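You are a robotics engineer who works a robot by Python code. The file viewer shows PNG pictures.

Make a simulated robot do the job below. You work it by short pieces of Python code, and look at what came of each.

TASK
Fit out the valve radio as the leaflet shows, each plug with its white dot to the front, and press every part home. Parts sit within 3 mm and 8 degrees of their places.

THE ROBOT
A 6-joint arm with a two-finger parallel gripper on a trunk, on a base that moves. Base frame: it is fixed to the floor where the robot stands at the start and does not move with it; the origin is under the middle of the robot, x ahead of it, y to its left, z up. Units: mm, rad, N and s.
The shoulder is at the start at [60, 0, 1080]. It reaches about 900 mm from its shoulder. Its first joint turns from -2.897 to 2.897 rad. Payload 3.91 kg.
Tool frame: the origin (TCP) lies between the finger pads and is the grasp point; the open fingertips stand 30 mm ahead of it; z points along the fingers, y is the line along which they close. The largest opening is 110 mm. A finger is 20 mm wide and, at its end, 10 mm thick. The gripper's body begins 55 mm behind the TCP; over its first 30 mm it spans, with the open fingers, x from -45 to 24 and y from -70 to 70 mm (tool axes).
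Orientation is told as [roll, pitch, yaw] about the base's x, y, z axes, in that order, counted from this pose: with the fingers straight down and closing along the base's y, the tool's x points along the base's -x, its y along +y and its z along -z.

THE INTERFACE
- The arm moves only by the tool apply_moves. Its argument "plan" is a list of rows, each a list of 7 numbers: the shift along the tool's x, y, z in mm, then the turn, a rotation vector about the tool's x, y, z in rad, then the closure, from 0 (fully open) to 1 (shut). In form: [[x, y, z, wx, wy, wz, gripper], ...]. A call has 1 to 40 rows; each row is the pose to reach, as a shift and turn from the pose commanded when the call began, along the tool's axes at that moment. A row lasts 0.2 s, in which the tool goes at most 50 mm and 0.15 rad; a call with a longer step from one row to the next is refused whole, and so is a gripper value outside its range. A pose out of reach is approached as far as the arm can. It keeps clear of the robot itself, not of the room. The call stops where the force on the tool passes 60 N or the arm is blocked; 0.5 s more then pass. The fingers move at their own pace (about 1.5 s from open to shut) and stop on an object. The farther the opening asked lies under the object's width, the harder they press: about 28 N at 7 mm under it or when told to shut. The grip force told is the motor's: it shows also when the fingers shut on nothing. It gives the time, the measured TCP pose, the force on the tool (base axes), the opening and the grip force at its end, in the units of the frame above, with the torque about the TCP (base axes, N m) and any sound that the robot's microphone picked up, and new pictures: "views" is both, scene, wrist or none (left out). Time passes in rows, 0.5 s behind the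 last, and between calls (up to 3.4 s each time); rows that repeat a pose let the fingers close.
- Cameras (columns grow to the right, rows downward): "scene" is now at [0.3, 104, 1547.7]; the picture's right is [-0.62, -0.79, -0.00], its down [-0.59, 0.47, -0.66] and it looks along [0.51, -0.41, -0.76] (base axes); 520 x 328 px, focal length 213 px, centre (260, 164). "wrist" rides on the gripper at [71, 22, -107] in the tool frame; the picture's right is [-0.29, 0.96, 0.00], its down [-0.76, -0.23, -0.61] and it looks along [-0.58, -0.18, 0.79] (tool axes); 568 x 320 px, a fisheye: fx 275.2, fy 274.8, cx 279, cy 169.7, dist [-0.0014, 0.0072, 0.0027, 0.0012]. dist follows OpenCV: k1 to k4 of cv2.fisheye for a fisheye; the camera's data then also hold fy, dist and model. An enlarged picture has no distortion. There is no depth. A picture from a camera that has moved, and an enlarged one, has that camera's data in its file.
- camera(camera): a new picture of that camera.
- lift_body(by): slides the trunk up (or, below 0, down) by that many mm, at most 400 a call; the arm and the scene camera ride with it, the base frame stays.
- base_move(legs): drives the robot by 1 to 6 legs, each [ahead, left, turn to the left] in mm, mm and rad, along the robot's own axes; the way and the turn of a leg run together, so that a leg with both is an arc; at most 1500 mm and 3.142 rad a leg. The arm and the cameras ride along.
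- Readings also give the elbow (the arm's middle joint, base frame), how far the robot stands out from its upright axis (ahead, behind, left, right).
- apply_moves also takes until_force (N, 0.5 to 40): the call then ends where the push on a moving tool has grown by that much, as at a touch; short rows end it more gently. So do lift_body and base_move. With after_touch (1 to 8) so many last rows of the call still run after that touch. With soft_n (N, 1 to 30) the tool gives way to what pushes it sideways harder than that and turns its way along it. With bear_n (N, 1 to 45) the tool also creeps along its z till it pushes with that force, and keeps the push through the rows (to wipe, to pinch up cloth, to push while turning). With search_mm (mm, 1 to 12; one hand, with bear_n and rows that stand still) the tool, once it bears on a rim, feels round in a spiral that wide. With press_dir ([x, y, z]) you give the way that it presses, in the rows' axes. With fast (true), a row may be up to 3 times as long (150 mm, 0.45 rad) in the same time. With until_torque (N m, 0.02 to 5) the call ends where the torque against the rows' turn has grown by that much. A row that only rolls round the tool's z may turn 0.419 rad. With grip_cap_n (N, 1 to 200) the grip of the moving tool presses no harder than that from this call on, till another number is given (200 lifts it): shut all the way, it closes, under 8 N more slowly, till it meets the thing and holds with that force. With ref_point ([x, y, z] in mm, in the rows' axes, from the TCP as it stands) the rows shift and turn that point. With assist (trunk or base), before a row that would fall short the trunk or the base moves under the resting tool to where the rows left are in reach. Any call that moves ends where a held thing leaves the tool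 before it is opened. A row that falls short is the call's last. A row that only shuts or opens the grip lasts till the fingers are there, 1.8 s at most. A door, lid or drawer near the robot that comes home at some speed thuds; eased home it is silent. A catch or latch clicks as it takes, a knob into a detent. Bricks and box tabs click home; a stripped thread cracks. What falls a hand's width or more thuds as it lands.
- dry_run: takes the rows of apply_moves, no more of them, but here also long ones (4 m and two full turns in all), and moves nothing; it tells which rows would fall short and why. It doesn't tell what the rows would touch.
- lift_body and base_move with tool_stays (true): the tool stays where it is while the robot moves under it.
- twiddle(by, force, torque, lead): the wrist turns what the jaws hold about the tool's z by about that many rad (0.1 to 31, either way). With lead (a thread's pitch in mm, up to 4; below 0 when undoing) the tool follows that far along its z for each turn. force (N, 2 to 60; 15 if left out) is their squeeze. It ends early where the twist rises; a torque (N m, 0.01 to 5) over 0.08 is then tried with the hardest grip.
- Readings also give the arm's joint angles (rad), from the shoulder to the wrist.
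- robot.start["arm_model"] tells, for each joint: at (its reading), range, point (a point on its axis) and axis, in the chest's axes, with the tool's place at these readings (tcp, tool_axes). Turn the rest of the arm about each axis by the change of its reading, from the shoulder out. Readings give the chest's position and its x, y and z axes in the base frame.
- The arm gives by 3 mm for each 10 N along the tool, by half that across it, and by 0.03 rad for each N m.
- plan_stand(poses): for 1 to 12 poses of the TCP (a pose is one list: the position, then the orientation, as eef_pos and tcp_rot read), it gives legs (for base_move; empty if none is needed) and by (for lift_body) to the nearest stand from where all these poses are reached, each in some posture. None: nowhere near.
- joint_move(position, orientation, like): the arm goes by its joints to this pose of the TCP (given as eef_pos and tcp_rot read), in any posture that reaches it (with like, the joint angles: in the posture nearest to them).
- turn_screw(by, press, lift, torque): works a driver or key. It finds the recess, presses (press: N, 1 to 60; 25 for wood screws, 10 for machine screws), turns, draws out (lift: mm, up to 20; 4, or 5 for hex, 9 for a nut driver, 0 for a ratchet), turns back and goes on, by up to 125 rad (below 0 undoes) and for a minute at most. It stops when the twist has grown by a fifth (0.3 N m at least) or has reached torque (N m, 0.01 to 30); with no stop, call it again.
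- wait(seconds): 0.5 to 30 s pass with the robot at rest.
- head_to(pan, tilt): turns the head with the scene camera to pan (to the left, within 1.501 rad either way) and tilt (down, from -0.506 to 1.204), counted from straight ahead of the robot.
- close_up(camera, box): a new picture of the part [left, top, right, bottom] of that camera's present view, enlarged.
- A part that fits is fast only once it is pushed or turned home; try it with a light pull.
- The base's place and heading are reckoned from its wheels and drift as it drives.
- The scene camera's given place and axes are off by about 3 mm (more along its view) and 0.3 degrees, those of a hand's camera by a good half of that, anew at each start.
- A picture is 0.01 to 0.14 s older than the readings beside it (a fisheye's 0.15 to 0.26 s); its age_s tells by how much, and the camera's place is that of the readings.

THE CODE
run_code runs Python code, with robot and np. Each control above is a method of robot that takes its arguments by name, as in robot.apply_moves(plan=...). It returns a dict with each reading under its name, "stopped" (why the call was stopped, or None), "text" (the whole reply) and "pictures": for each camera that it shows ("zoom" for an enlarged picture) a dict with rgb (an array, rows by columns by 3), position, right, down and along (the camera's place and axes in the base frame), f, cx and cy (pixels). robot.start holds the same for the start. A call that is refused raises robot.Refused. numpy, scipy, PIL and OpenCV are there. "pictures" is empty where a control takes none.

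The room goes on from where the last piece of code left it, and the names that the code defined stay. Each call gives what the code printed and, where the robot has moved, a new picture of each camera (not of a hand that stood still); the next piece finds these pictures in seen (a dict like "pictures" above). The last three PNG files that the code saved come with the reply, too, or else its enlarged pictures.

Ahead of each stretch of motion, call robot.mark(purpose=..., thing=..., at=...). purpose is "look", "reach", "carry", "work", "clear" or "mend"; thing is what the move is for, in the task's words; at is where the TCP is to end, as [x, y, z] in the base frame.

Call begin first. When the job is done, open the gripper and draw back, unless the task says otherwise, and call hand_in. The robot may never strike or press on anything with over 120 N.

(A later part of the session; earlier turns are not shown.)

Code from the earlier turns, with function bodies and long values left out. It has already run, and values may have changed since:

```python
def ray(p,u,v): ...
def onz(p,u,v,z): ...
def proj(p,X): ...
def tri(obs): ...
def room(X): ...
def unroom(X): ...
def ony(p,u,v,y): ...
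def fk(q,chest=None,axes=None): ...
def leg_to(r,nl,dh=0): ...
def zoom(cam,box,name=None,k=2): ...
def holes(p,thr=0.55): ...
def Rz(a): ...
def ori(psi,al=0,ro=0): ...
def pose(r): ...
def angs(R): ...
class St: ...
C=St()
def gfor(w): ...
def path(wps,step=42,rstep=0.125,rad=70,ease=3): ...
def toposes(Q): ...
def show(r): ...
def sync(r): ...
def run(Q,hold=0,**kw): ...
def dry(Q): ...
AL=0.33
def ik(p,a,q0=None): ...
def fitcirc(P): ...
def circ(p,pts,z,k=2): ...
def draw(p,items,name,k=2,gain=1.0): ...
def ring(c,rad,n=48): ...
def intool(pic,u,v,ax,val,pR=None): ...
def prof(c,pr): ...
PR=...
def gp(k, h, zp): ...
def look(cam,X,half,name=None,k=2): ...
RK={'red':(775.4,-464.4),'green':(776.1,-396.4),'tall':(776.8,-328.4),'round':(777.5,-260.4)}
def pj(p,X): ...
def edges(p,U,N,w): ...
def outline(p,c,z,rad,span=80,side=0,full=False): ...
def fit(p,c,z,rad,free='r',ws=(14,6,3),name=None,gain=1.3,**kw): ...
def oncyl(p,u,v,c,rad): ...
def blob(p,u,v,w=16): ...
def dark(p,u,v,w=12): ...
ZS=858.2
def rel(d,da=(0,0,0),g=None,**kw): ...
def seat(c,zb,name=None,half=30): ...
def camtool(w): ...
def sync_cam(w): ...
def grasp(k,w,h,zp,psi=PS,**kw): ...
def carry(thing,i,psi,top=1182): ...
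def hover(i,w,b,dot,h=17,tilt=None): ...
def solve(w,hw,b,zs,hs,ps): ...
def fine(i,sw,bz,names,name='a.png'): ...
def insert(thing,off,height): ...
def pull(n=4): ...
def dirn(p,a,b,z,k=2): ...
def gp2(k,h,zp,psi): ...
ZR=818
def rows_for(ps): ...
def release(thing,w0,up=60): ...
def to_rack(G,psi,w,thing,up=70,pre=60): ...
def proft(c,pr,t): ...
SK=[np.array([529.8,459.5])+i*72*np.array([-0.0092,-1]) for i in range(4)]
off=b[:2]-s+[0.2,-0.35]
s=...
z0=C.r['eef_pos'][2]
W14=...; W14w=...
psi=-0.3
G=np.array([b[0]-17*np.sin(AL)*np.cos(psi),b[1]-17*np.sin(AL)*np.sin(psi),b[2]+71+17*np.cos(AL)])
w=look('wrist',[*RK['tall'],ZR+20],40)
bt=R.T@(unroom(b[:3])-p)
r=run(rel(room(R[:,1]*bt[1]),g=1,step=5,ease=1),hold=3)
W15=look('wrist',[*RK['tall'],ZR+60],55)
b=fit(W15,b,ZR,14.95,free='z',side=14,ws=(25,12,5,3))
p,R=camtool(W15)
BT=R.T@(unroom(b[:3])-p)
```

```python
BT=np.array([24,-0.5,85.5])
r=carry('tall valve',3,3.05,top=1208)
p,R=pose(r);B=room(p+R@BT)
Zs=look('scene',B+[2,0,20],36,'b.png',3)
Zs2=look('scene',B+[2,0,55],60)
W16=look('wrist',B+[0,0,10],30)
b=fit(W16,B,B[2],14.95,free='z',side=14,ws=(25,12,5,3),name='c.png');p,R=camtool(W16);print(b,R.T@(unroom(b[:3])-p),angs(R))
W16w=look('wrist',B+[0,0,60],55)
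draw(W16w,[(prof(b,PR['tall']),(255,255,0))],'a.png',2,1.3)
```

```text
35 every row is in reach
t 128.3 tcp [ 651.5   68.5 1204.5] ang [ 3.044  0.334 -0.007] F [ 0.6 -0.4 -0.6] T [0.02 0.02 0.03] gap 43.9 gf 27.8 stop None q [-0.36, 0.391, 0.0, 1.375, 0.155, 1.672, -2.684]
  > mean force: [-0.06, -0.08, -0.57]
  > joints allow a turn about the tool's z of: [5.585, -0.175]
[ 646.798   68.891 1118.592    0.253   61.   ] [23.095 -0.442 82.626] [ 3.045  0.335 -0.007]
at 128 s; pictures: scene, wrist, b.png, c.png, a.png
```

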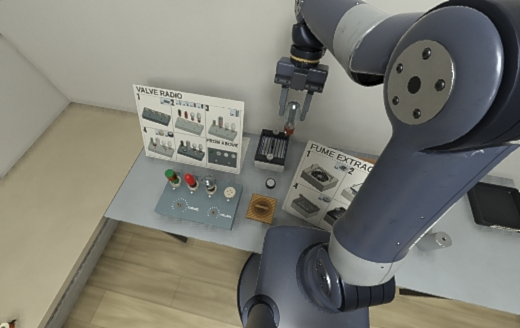

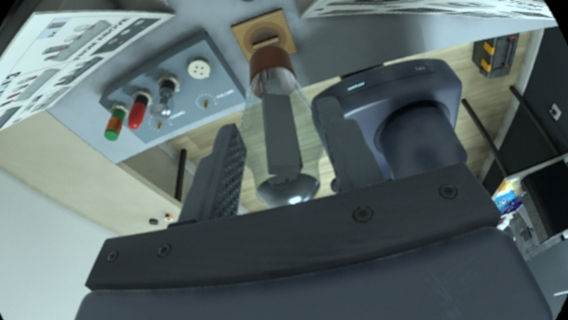

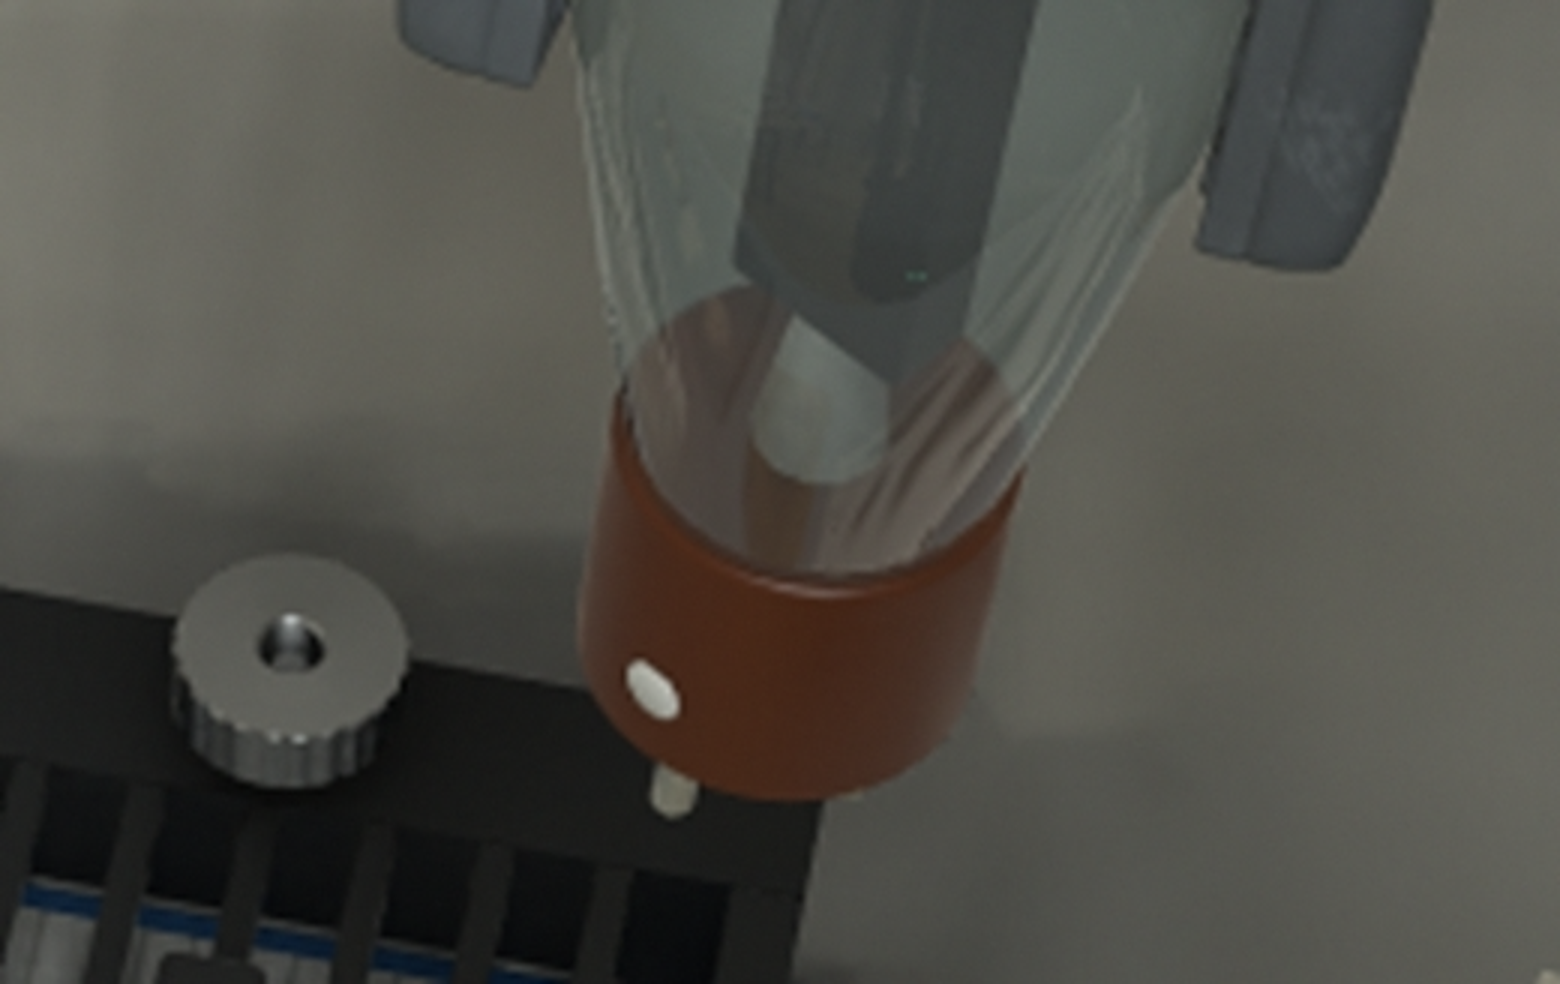

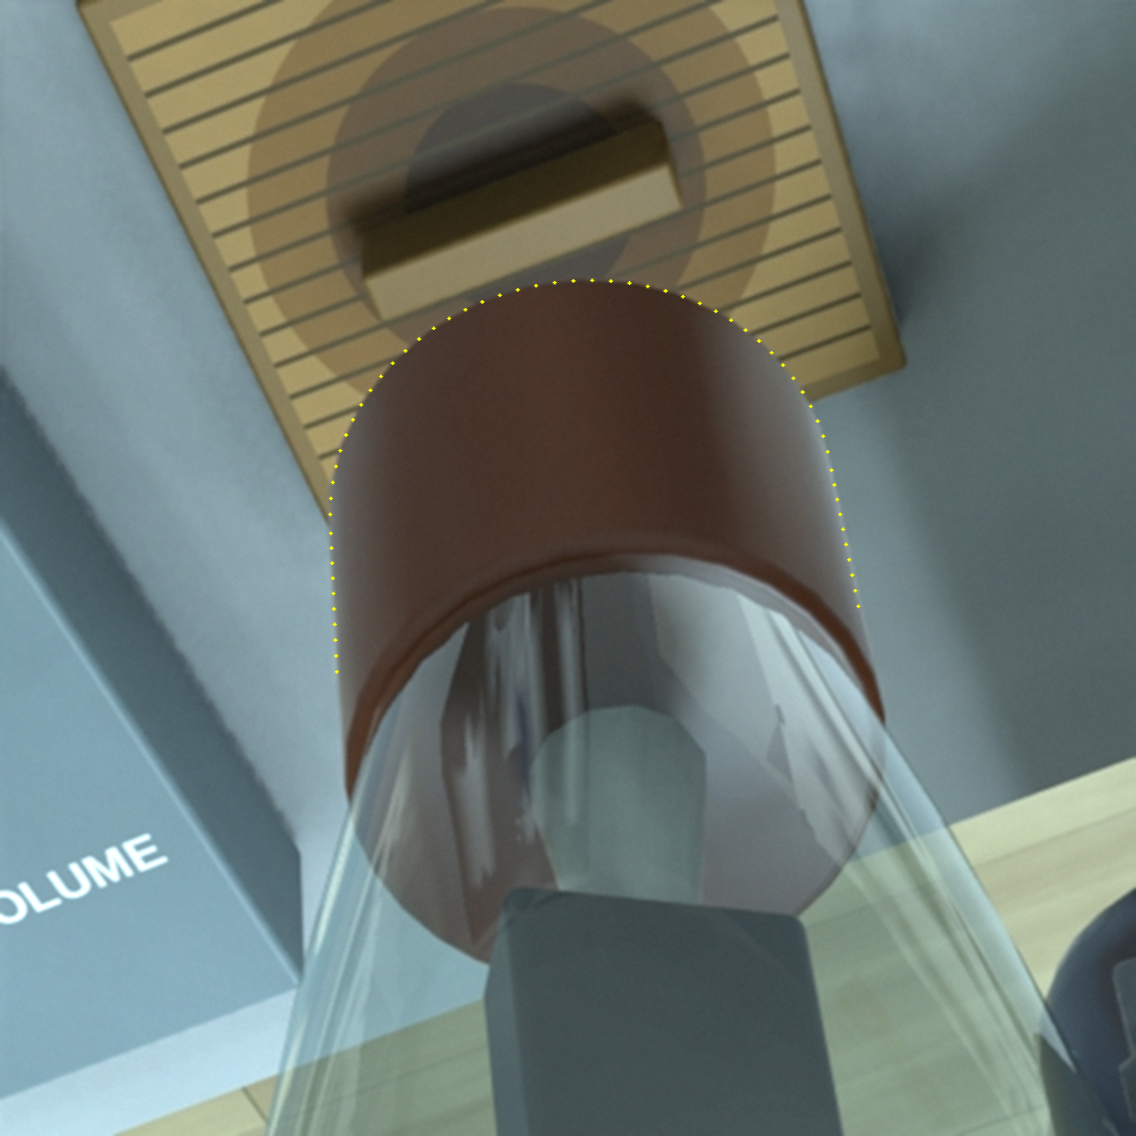

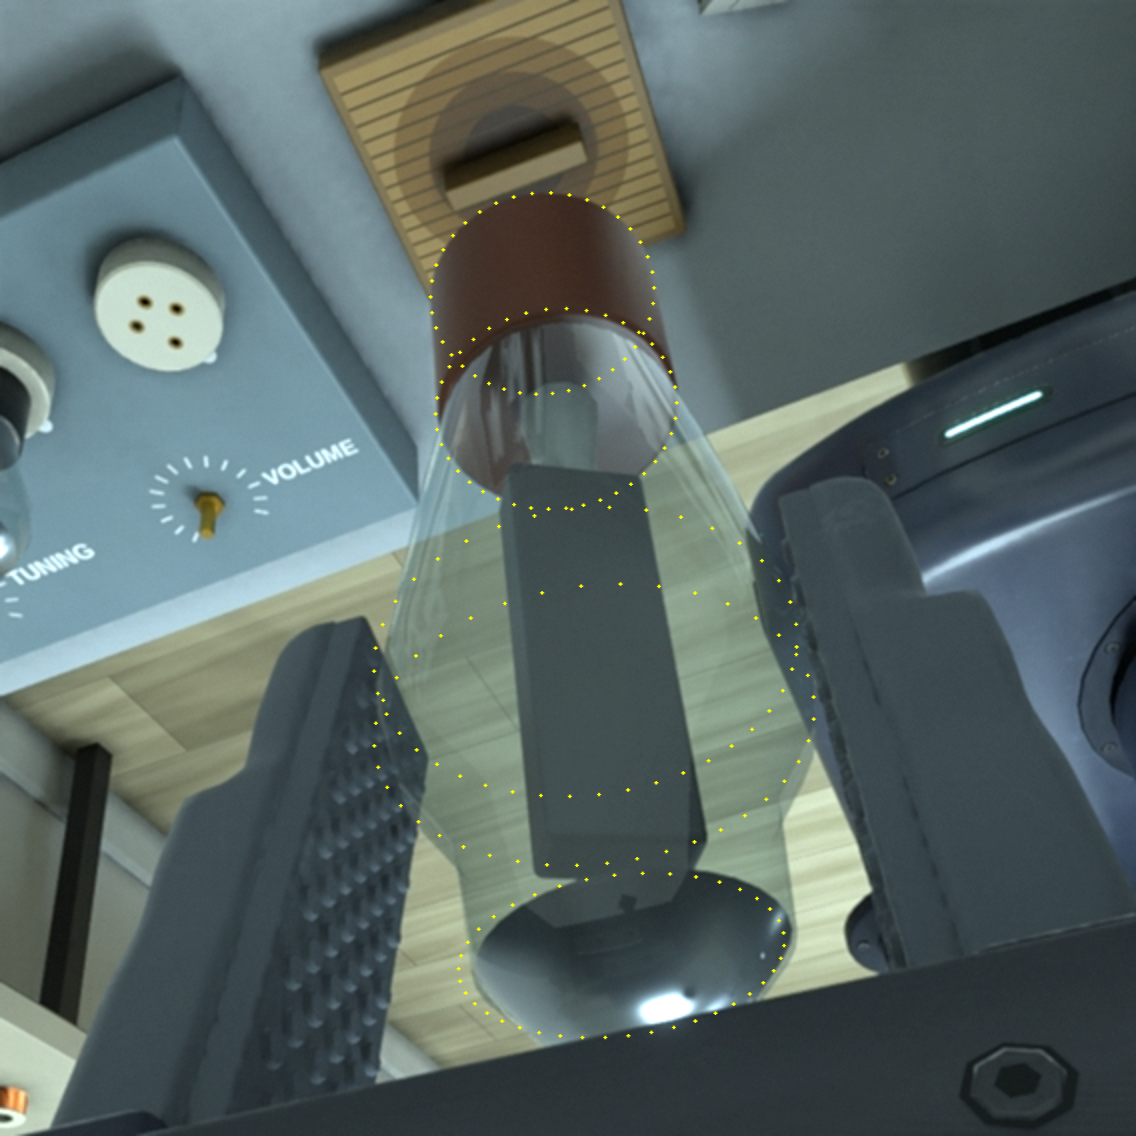

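```python
c=circ(Zs,[(577,630),(595,695),(655,763),(780,800),(860,790),(935,747),(972,690)],b[2],3);print(c)
c=fit(Zs,c,b[2],14.95,side=14,ws=(4,2));print(c)
d=blob(Zs,653/3,689/3);da=oncyl(Zs,*d,c,15.3)[0];pa=oncyl(Zs,675/3,795/3,c,9.8)[0];print('dot',da,'pin',pa,'plate',dirn(W16,(525,888),(795,914),b[2]+35))
assert abs(da-147)<5
r=hover(3,W16,b,(da+pa)/2,tilt=(0.334,0.002))
w=look('wrist',[*SK[3],ZS+10],32)
b=fit(w,room(camtool(w)[0]+camtool(w)[1]@[23.1,-.44,82.6]),ZS+17,14.95,free='z',side=14,ws=(20,10,5,3),name='a.png');print(b)
Zs=look('scene',[SK[3][0]+3,SK[3][1],872],35,'b.png',3)
```

```text
[648.64   68.448  14.944   0.078]
[648.295  68.304  14.658   0.218  61.   ]
dot 146.64725660286985 pin 145.21312844541137 plate (array([ 651.006,   73.137, 1153.592]), array([ 643.109,   60.882, 1153.592]), np.float64(14.6), np.float64(-122.8))
14 every row is in reach (np.float64(3.631134596775807), 0.334, 0.002)
t 131.8 tcp [533.8 245.9 961.1] ang [-2.652  0.329  0.01 ] F [-0.6  0.1 -1.1] T [0.   0.   0.02] gap 43.9 gf 28.2 stop None q [-0.925, 0.831, 0.0, 1.522, 0.147, 1.096, -2.789]
  > mean force: [-0.02, -0.13, -1.02]
  > joints allow a turn about the tool's z of: [5.76, -0.175]
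[529.206 242.579 876.565   0.224  61.   ]
at 132 s; pictures: scene, wrist, a.png, b.png
```

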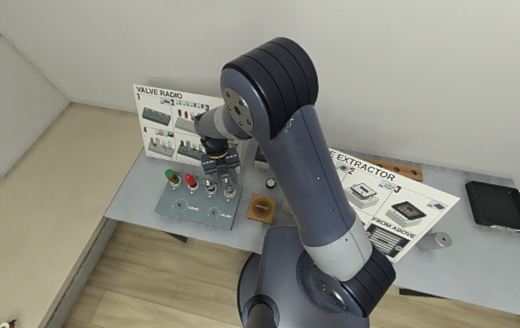

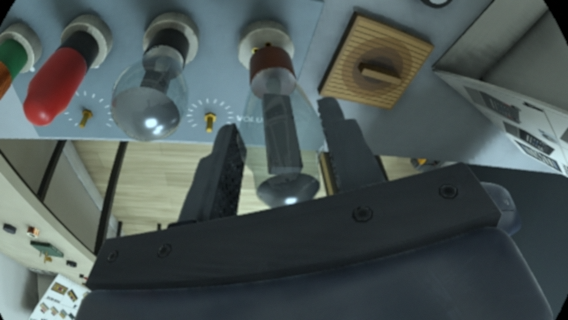

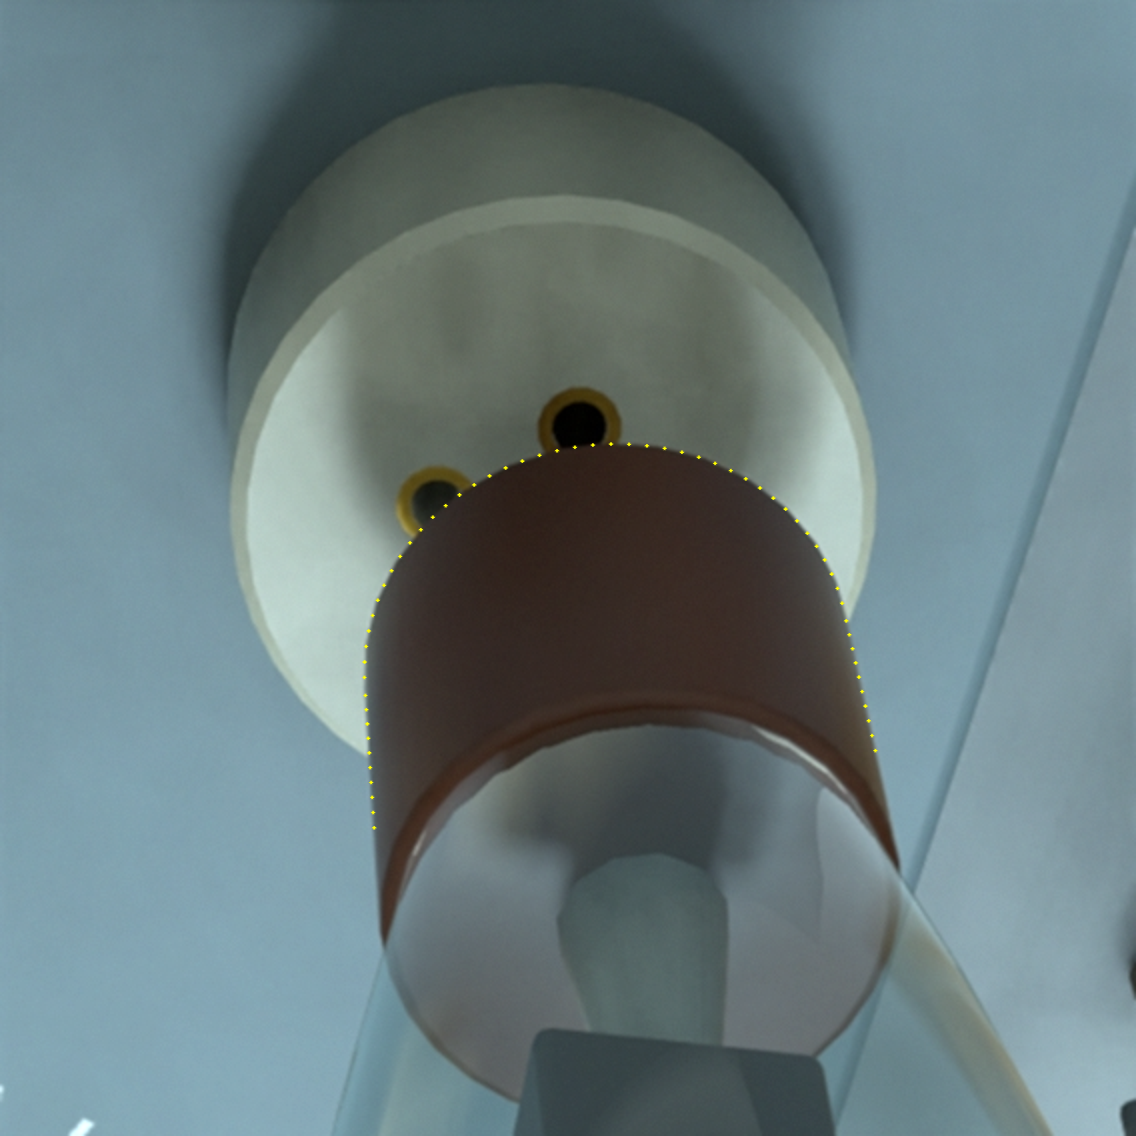

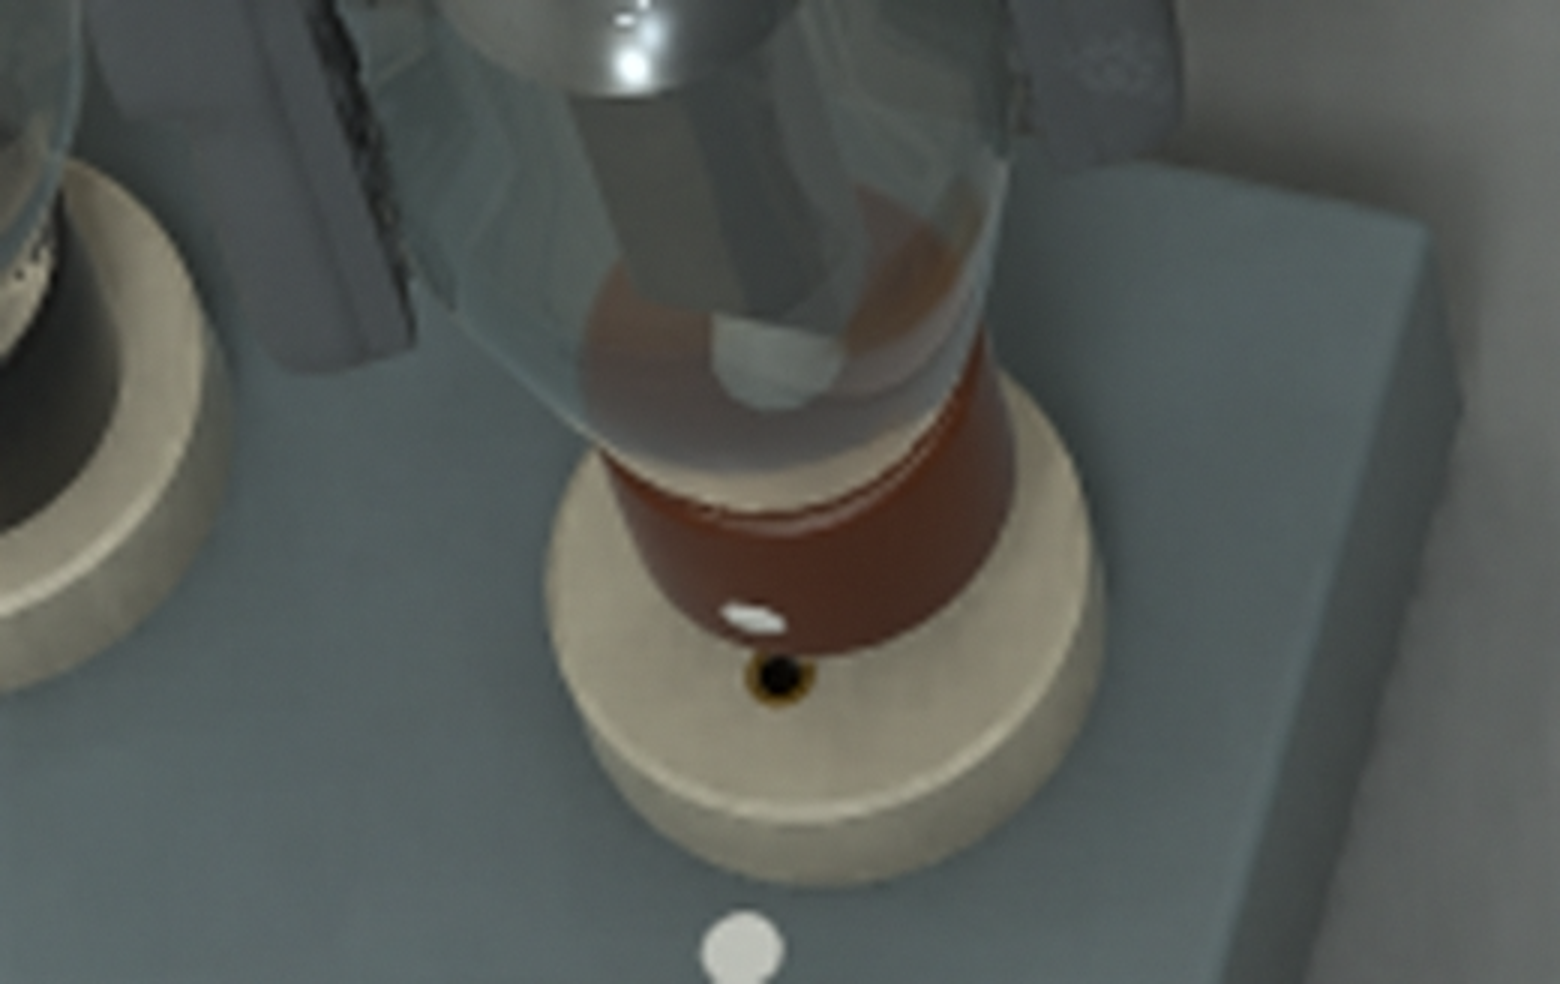

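```python
_dark=dark
dark=lambda p,u,v,w=0:(u,v)
c=solve(w,{'g':(579.5,427),'l':(438,504)},b,Zs,{'a':(780,677)},[(645,575),(700,630),(800,656),(900,633),(980,560),(1017,465)])
print(oncyl(Zs,753/3,619/3,c,15.3),dirn(w,(550,1029),(812,1055),b[2]+35))
```

```text
17.36 wrist [ 1.386 -1.645] scene [ 0.674 -2.382]
17.86 wrist [ 1.703 -1.541] scene [ 0.484 -2.498]
18.36 wrist [ 2.02  -1.437] scene [ 0.293 -2.615]
18.86 wrist [ 2.338 -1.334] scene [ 0.103 -2.731]
19.36 wrist [ 2.655 -1.23 ] scene [-0.087 -2.848]
sock [527.186 244.017] [530.939 242.392] scene plug [531.237 239.78   14.905   0.044  41.   ]
(np.float64(180.3346087708056), np.float64(884.3161316875207)) (array([530.208, 249.064, 911.565]), array([530.3  , 234.344, 911.565]), np.float64(14.7), np.float64(-89.6))
at 132 s; pictures: none, as the robot has not moved
```

```python
bt=np.array([23,-.4,84.]);da=np.array([-0.012,0.003,-0.005])
d=np.array([-0.9,2.0,-2.0])+room(ori(*C.a)@bt-ori(*(C.a+da))@bt)
r=run(rel(d,da,step=3,ease=2),hold=2)
w,s,b=fine(3,np.array([527.2,244]),874.5,'gl','b.png')
o=room(w['position']);b2=o+(b[:3]-o)*(b[2]-1.4-o[2])/(b[2]-o[2]);off=b2[:2]-s;print(off,b2[2]-ZS)
Zs=look('scene',[SK[3][0]+3,SK[3][1],872],35,'c.png',3)
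```

```text
t 132.9 tcp [532.6 247.5 958. ] ang [-2.664  0.331  0.003] F [-0.4 -0.3 -1.2] T [ 0.    0.01 -0.01] gap 43.9 gf 27.2 stop None q [-0.923, 0.834, 0.0, 1.522, 0.157, 1.087, -2.786]
  > mean force: [-0.14, -0.2, -0.51]
  > joints allow a turn about the tool's z of: [5.76, -0.175]
g [535.9   243.991   2.651   0.029  41.   ] [528.4   244.061]
l [533.426 253.374   0.53    0.061  12.   ] [532.306 245.384]
plug [529.344 244.545 872.834   0.04   61.   ] offset [-1.009 -0.178] height 14.634399003832755
[-1.898 -0.447] 13.234399003832777
at 133 s; pictures: scene, wrist, b.png, c.png
```

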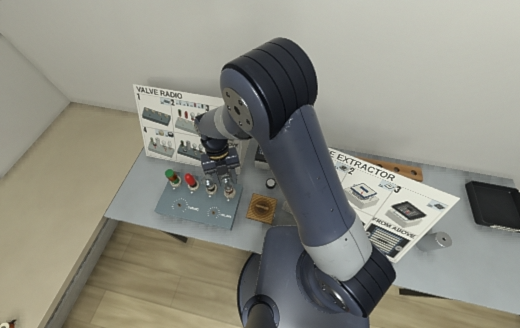

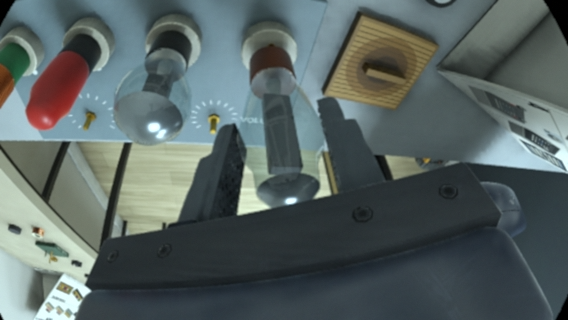

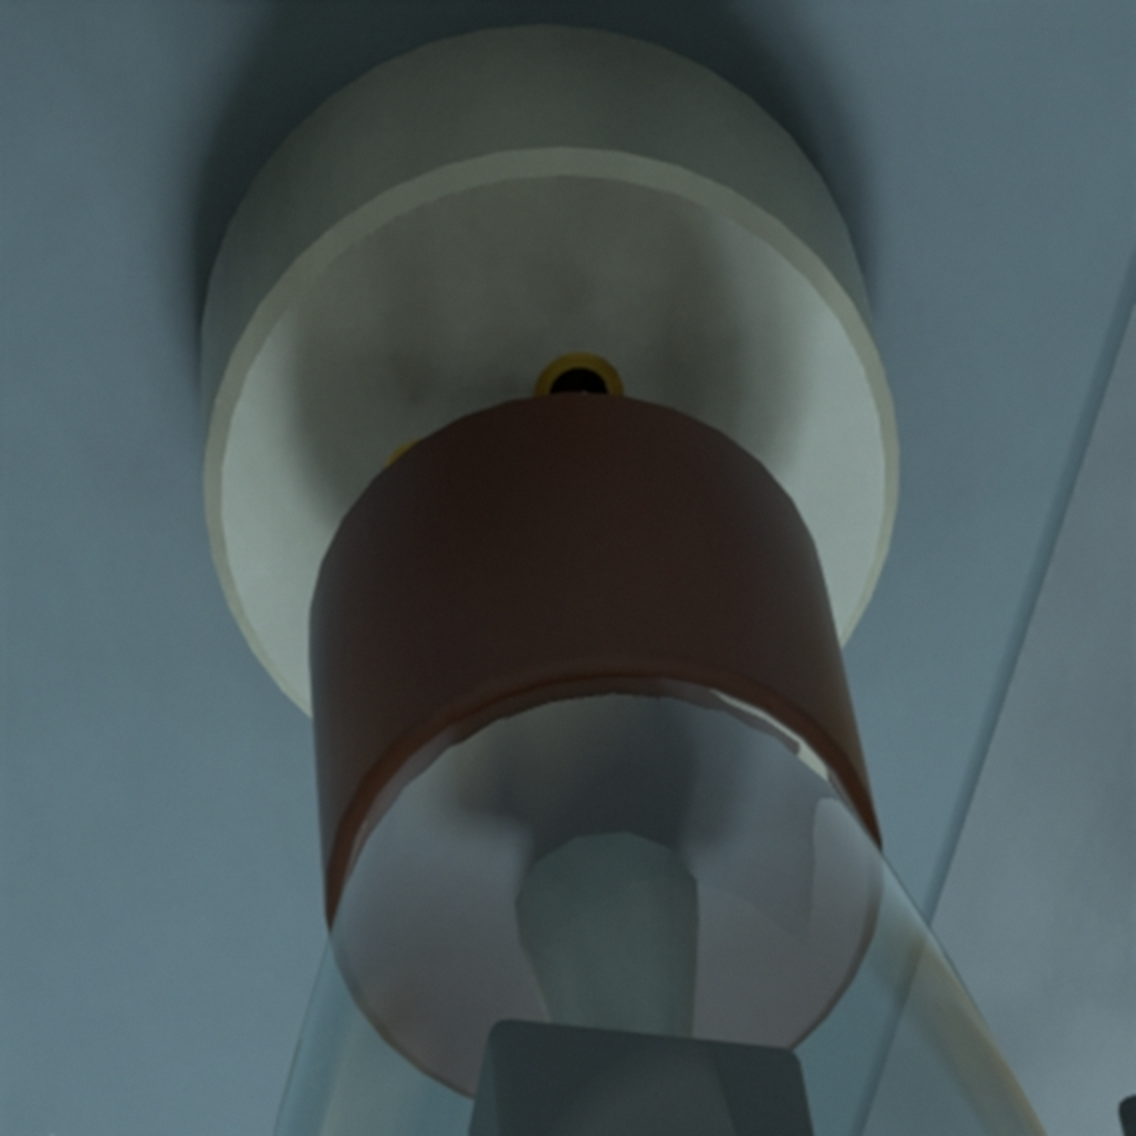

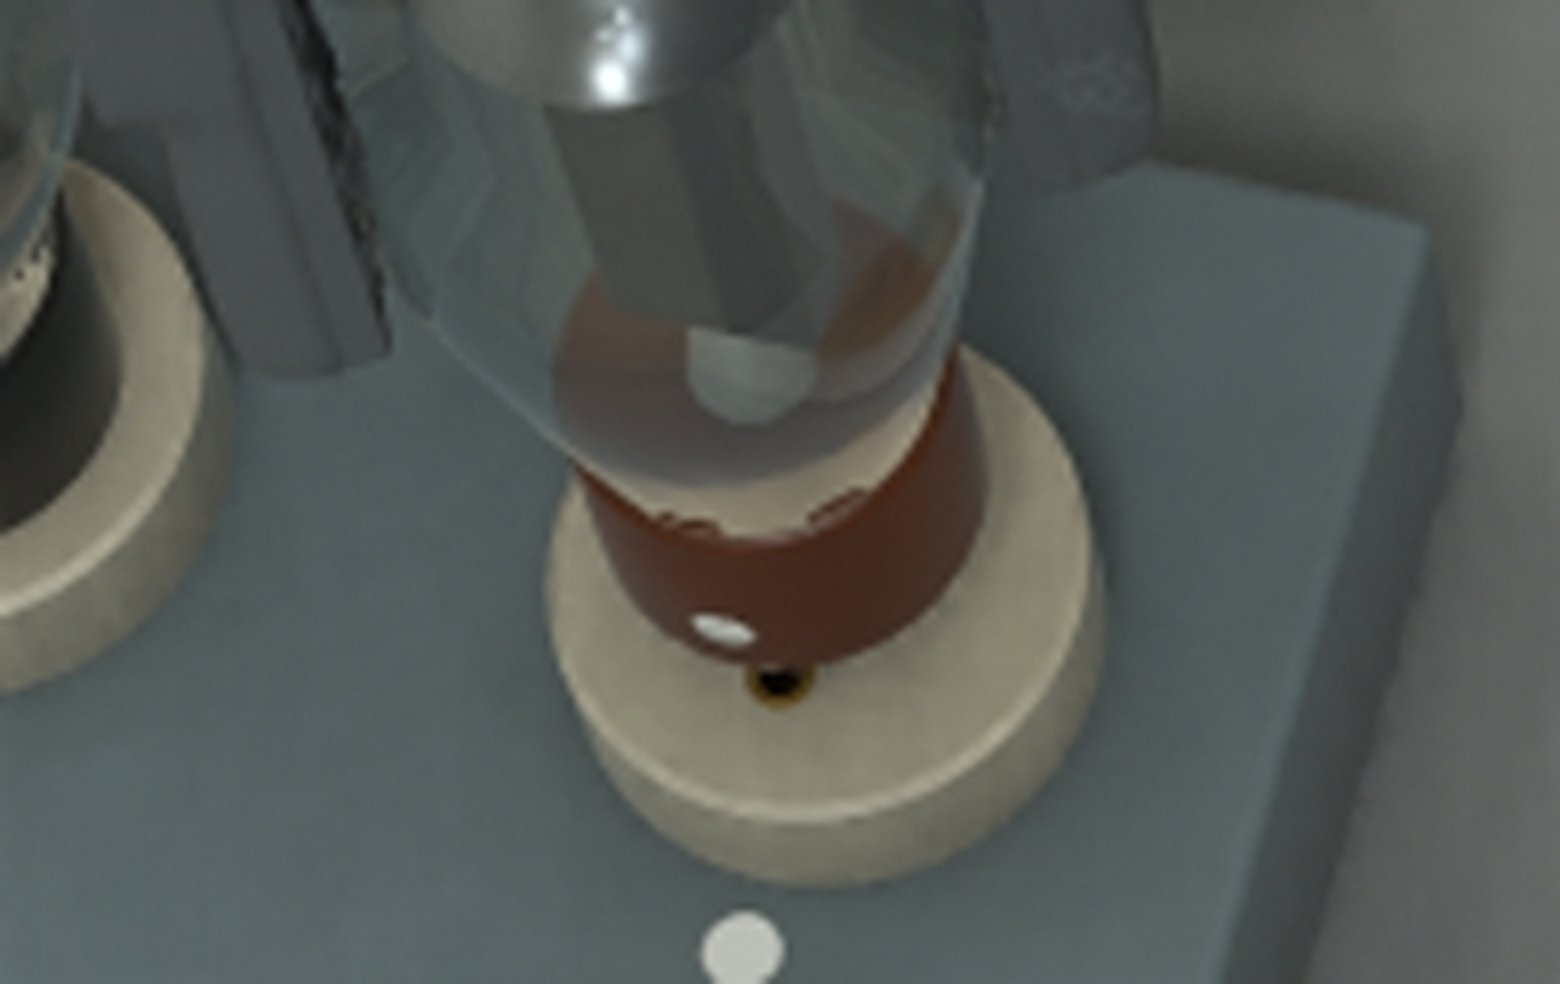

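```python
u=pj(w,[535.9,243.991,ZS])[0]*2
c=solve(w,{'g':tuple(u)},b,Zs,{'a':(780,677)},[(615,580),(670,640),(770,668),(870,645),(950,575),(989,475)])
```

```text
13.63 wrist [0.318 0.272] scene [0.617 0.228]
14.13 wrist [0.636 0.369] scene [0.428 0.11 ]
14.63 wrist [0.954 0.465] scene [ 0.238 -0.008]
15.13 wrist [1.272 0.561] scene [ 0.049 -0.125]
15.63 wrist [1.589 0.658] scene [-0.14  -0.243]
sock [528.39 244.08] [530.915 242.496] scene plug [531.139 242.479  14.882   0.025  41.   ]
at 133 s; pictures: none, as the robot has not moved
```

```python
r=insert('tall valve',(0.5,0.25),14.0)
w,s,b=seat([528.4,244.1],ZS,'a.png')
```

```text
t 135.2 tcp [532.5 246.2 948.9] ang [-2.657  0.339 -0.002] F [-0.9  1.  -1.7] T [0.04 0.11 0.  ] gap 43.9 gf 27.6 stop stopped in row 9: the force on the tool changed by as much as was asked; the commanded pose now lies on the row's line, as far along as the tool got q [-0.92, 0.855, 0.0, 1.52, 0.166, 1.077, -2.801]
  > joints allow a turn about the tool's z of: [5.76, -0.175]
  > stopped in row 9: the force on the tool changed by as much as was asked; the commanded pose now lies on the row's line, as far along as the tool got
left 4.899999999999977
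t 137.4 tcp [533.9 247.6 942.2] ang [-2.661  0.337  0.006] F [-1.1 -2.9 25.2] T [-0.2   0.21  0.05] gap 43.9 gf 27.7 stop None q [-0.923, 0.874, 0.0, 1.51, 0.159, 1.07, -2.793]
  > joints allow a turn about the tool's z of: [5.76, -0.175]
  > heard: snap
socket [527.436 244.531 856.994   0.213  41.   ] plug [527.604 244.581 858.242   0.246  61.   ] 
 offset [0.168 0.05 ] gap -0.15
at 137 s; pictures: scene, wrist, a.png
```

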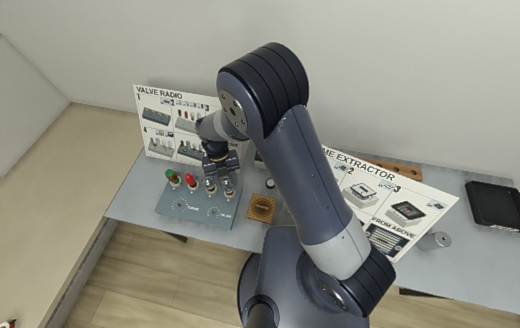

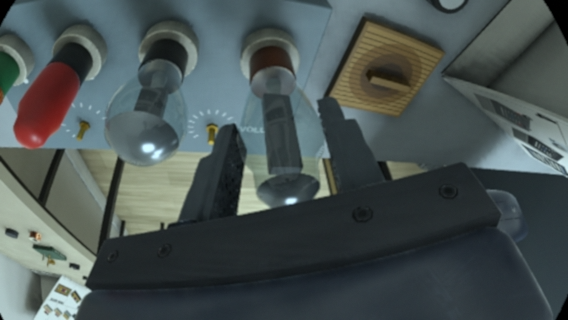

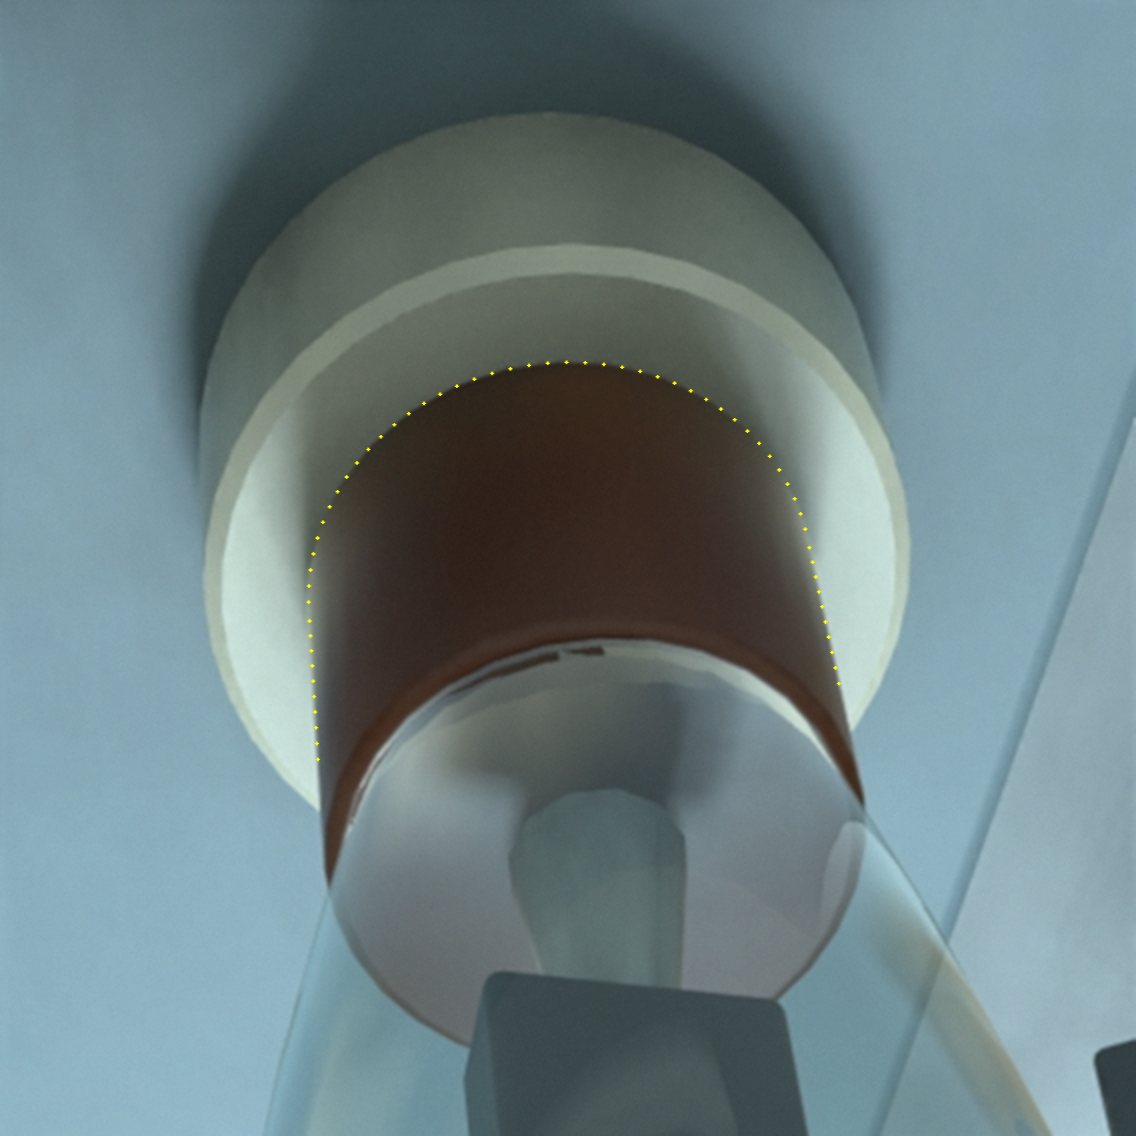

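```python
r=pull(3)
Zc=look('scene',[490,-462,860],85,'a.png',3)
Zk=look('scene',[650,100,830],130,'b.png',3)
```

```text
t 138.9 tcp [531.6 246.6 944.1] ang [-2.659  0.327  0.004] F [  0.7   1.5 -11.5] T [ 0.15 -0.11  0.01] gap 43.9 gf 27.9 stop None q [-0.925, 0.859, 0.0, 1.527, 0.157, 1.056, -2.791]
  > mean force: [1.31, 0.42, -10.67]
  > joints allow a turn about the tool's z of: [5.76, -0.175]
rose 1.8999999999999773
at 139 s; pictures: scene, wrist, a.png, b.png
```

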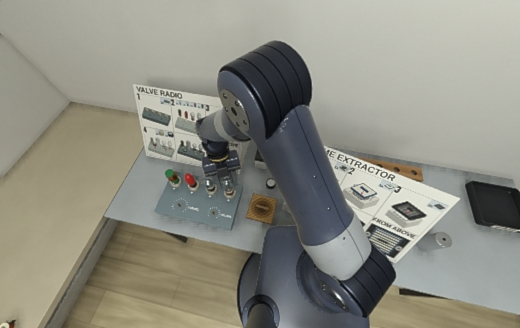

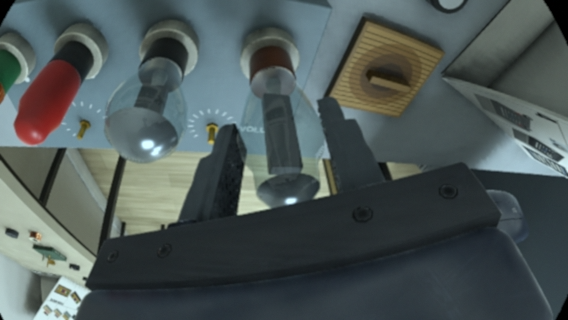

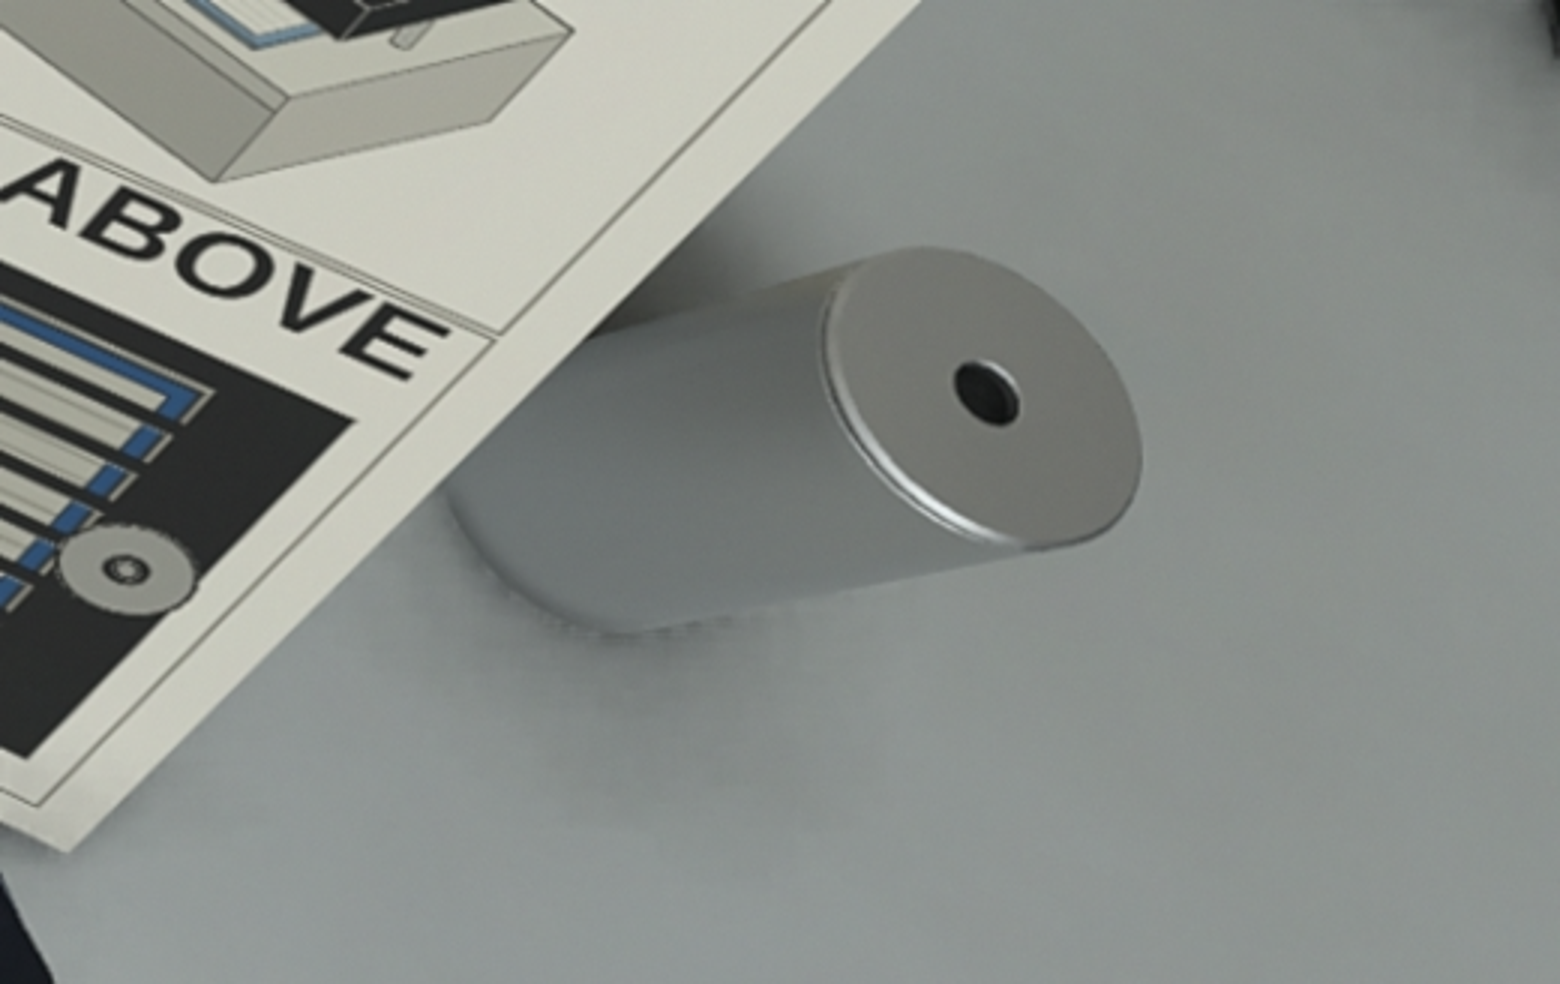

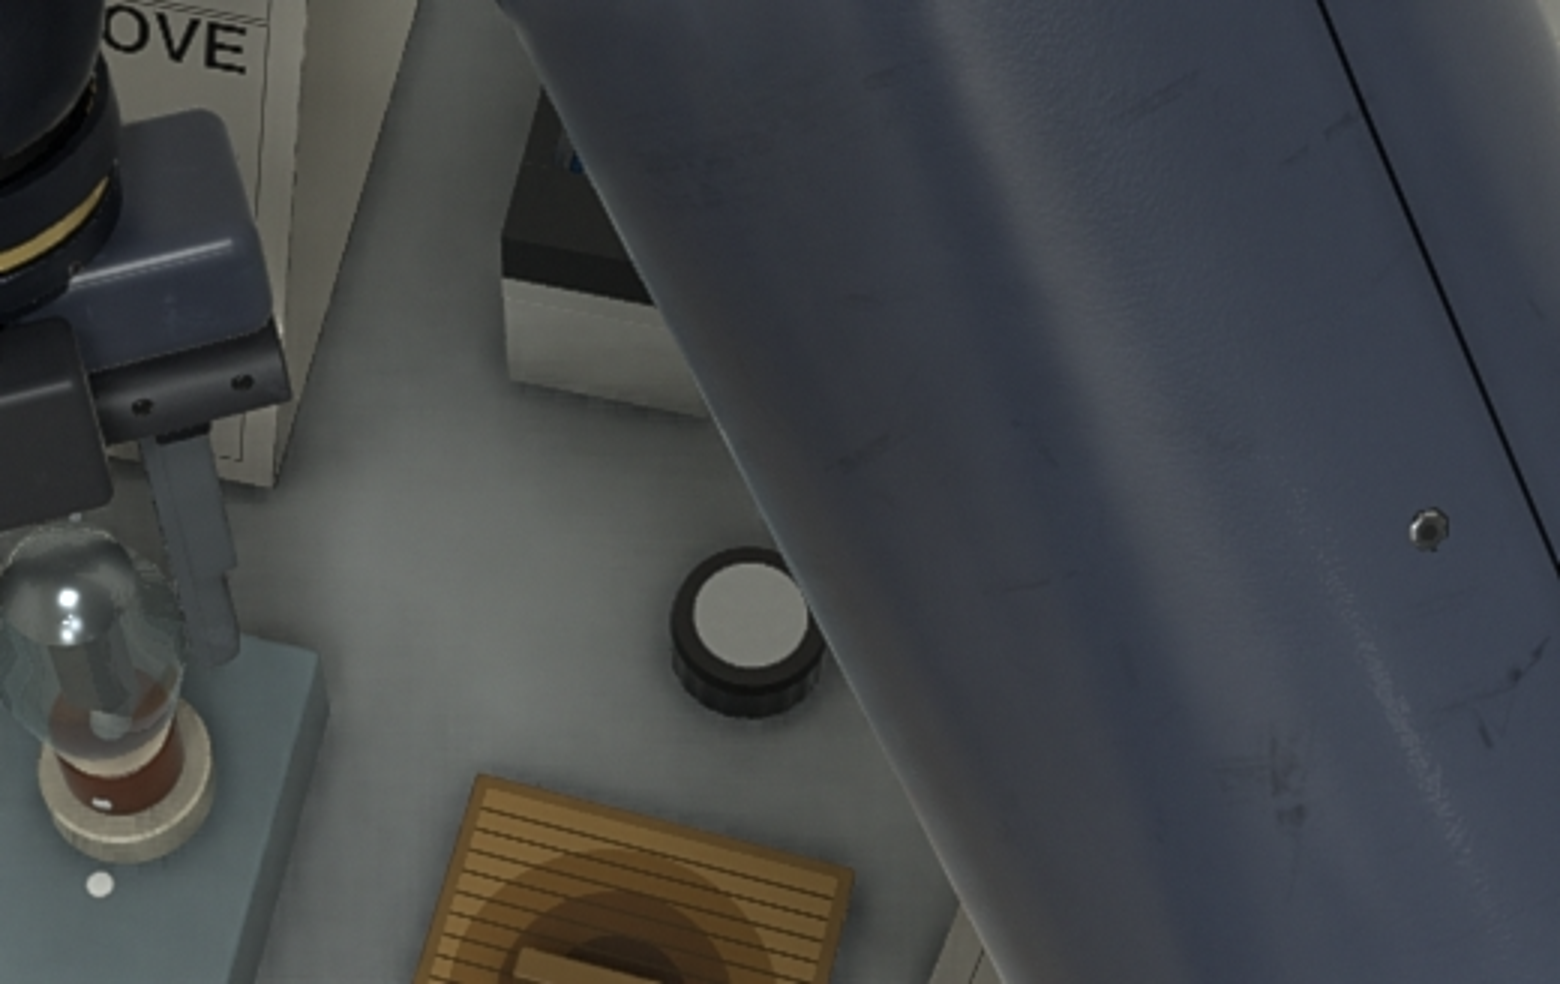

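```python
w0=w
w,s,b=seat([528.4,244.1],ZS,'a.png')
Zs=look('scene',[SK[3][0]+3,SK[3][1],872],35,'b.png',3)
print(room(w['position']),room(w0['position']))
```

```text
socket [528.53  245.188 856.776   0.213  41.   ] plug [528.67  245.182 859.264   0.337  61.   ] 
 offset [ 0.14  -0.006] gap 1.09
[ 632.546  277.143 1023.7  ] [ 632.769  277.161 1021.6  ]
at 139 s; pictures: a.png, b.png
```

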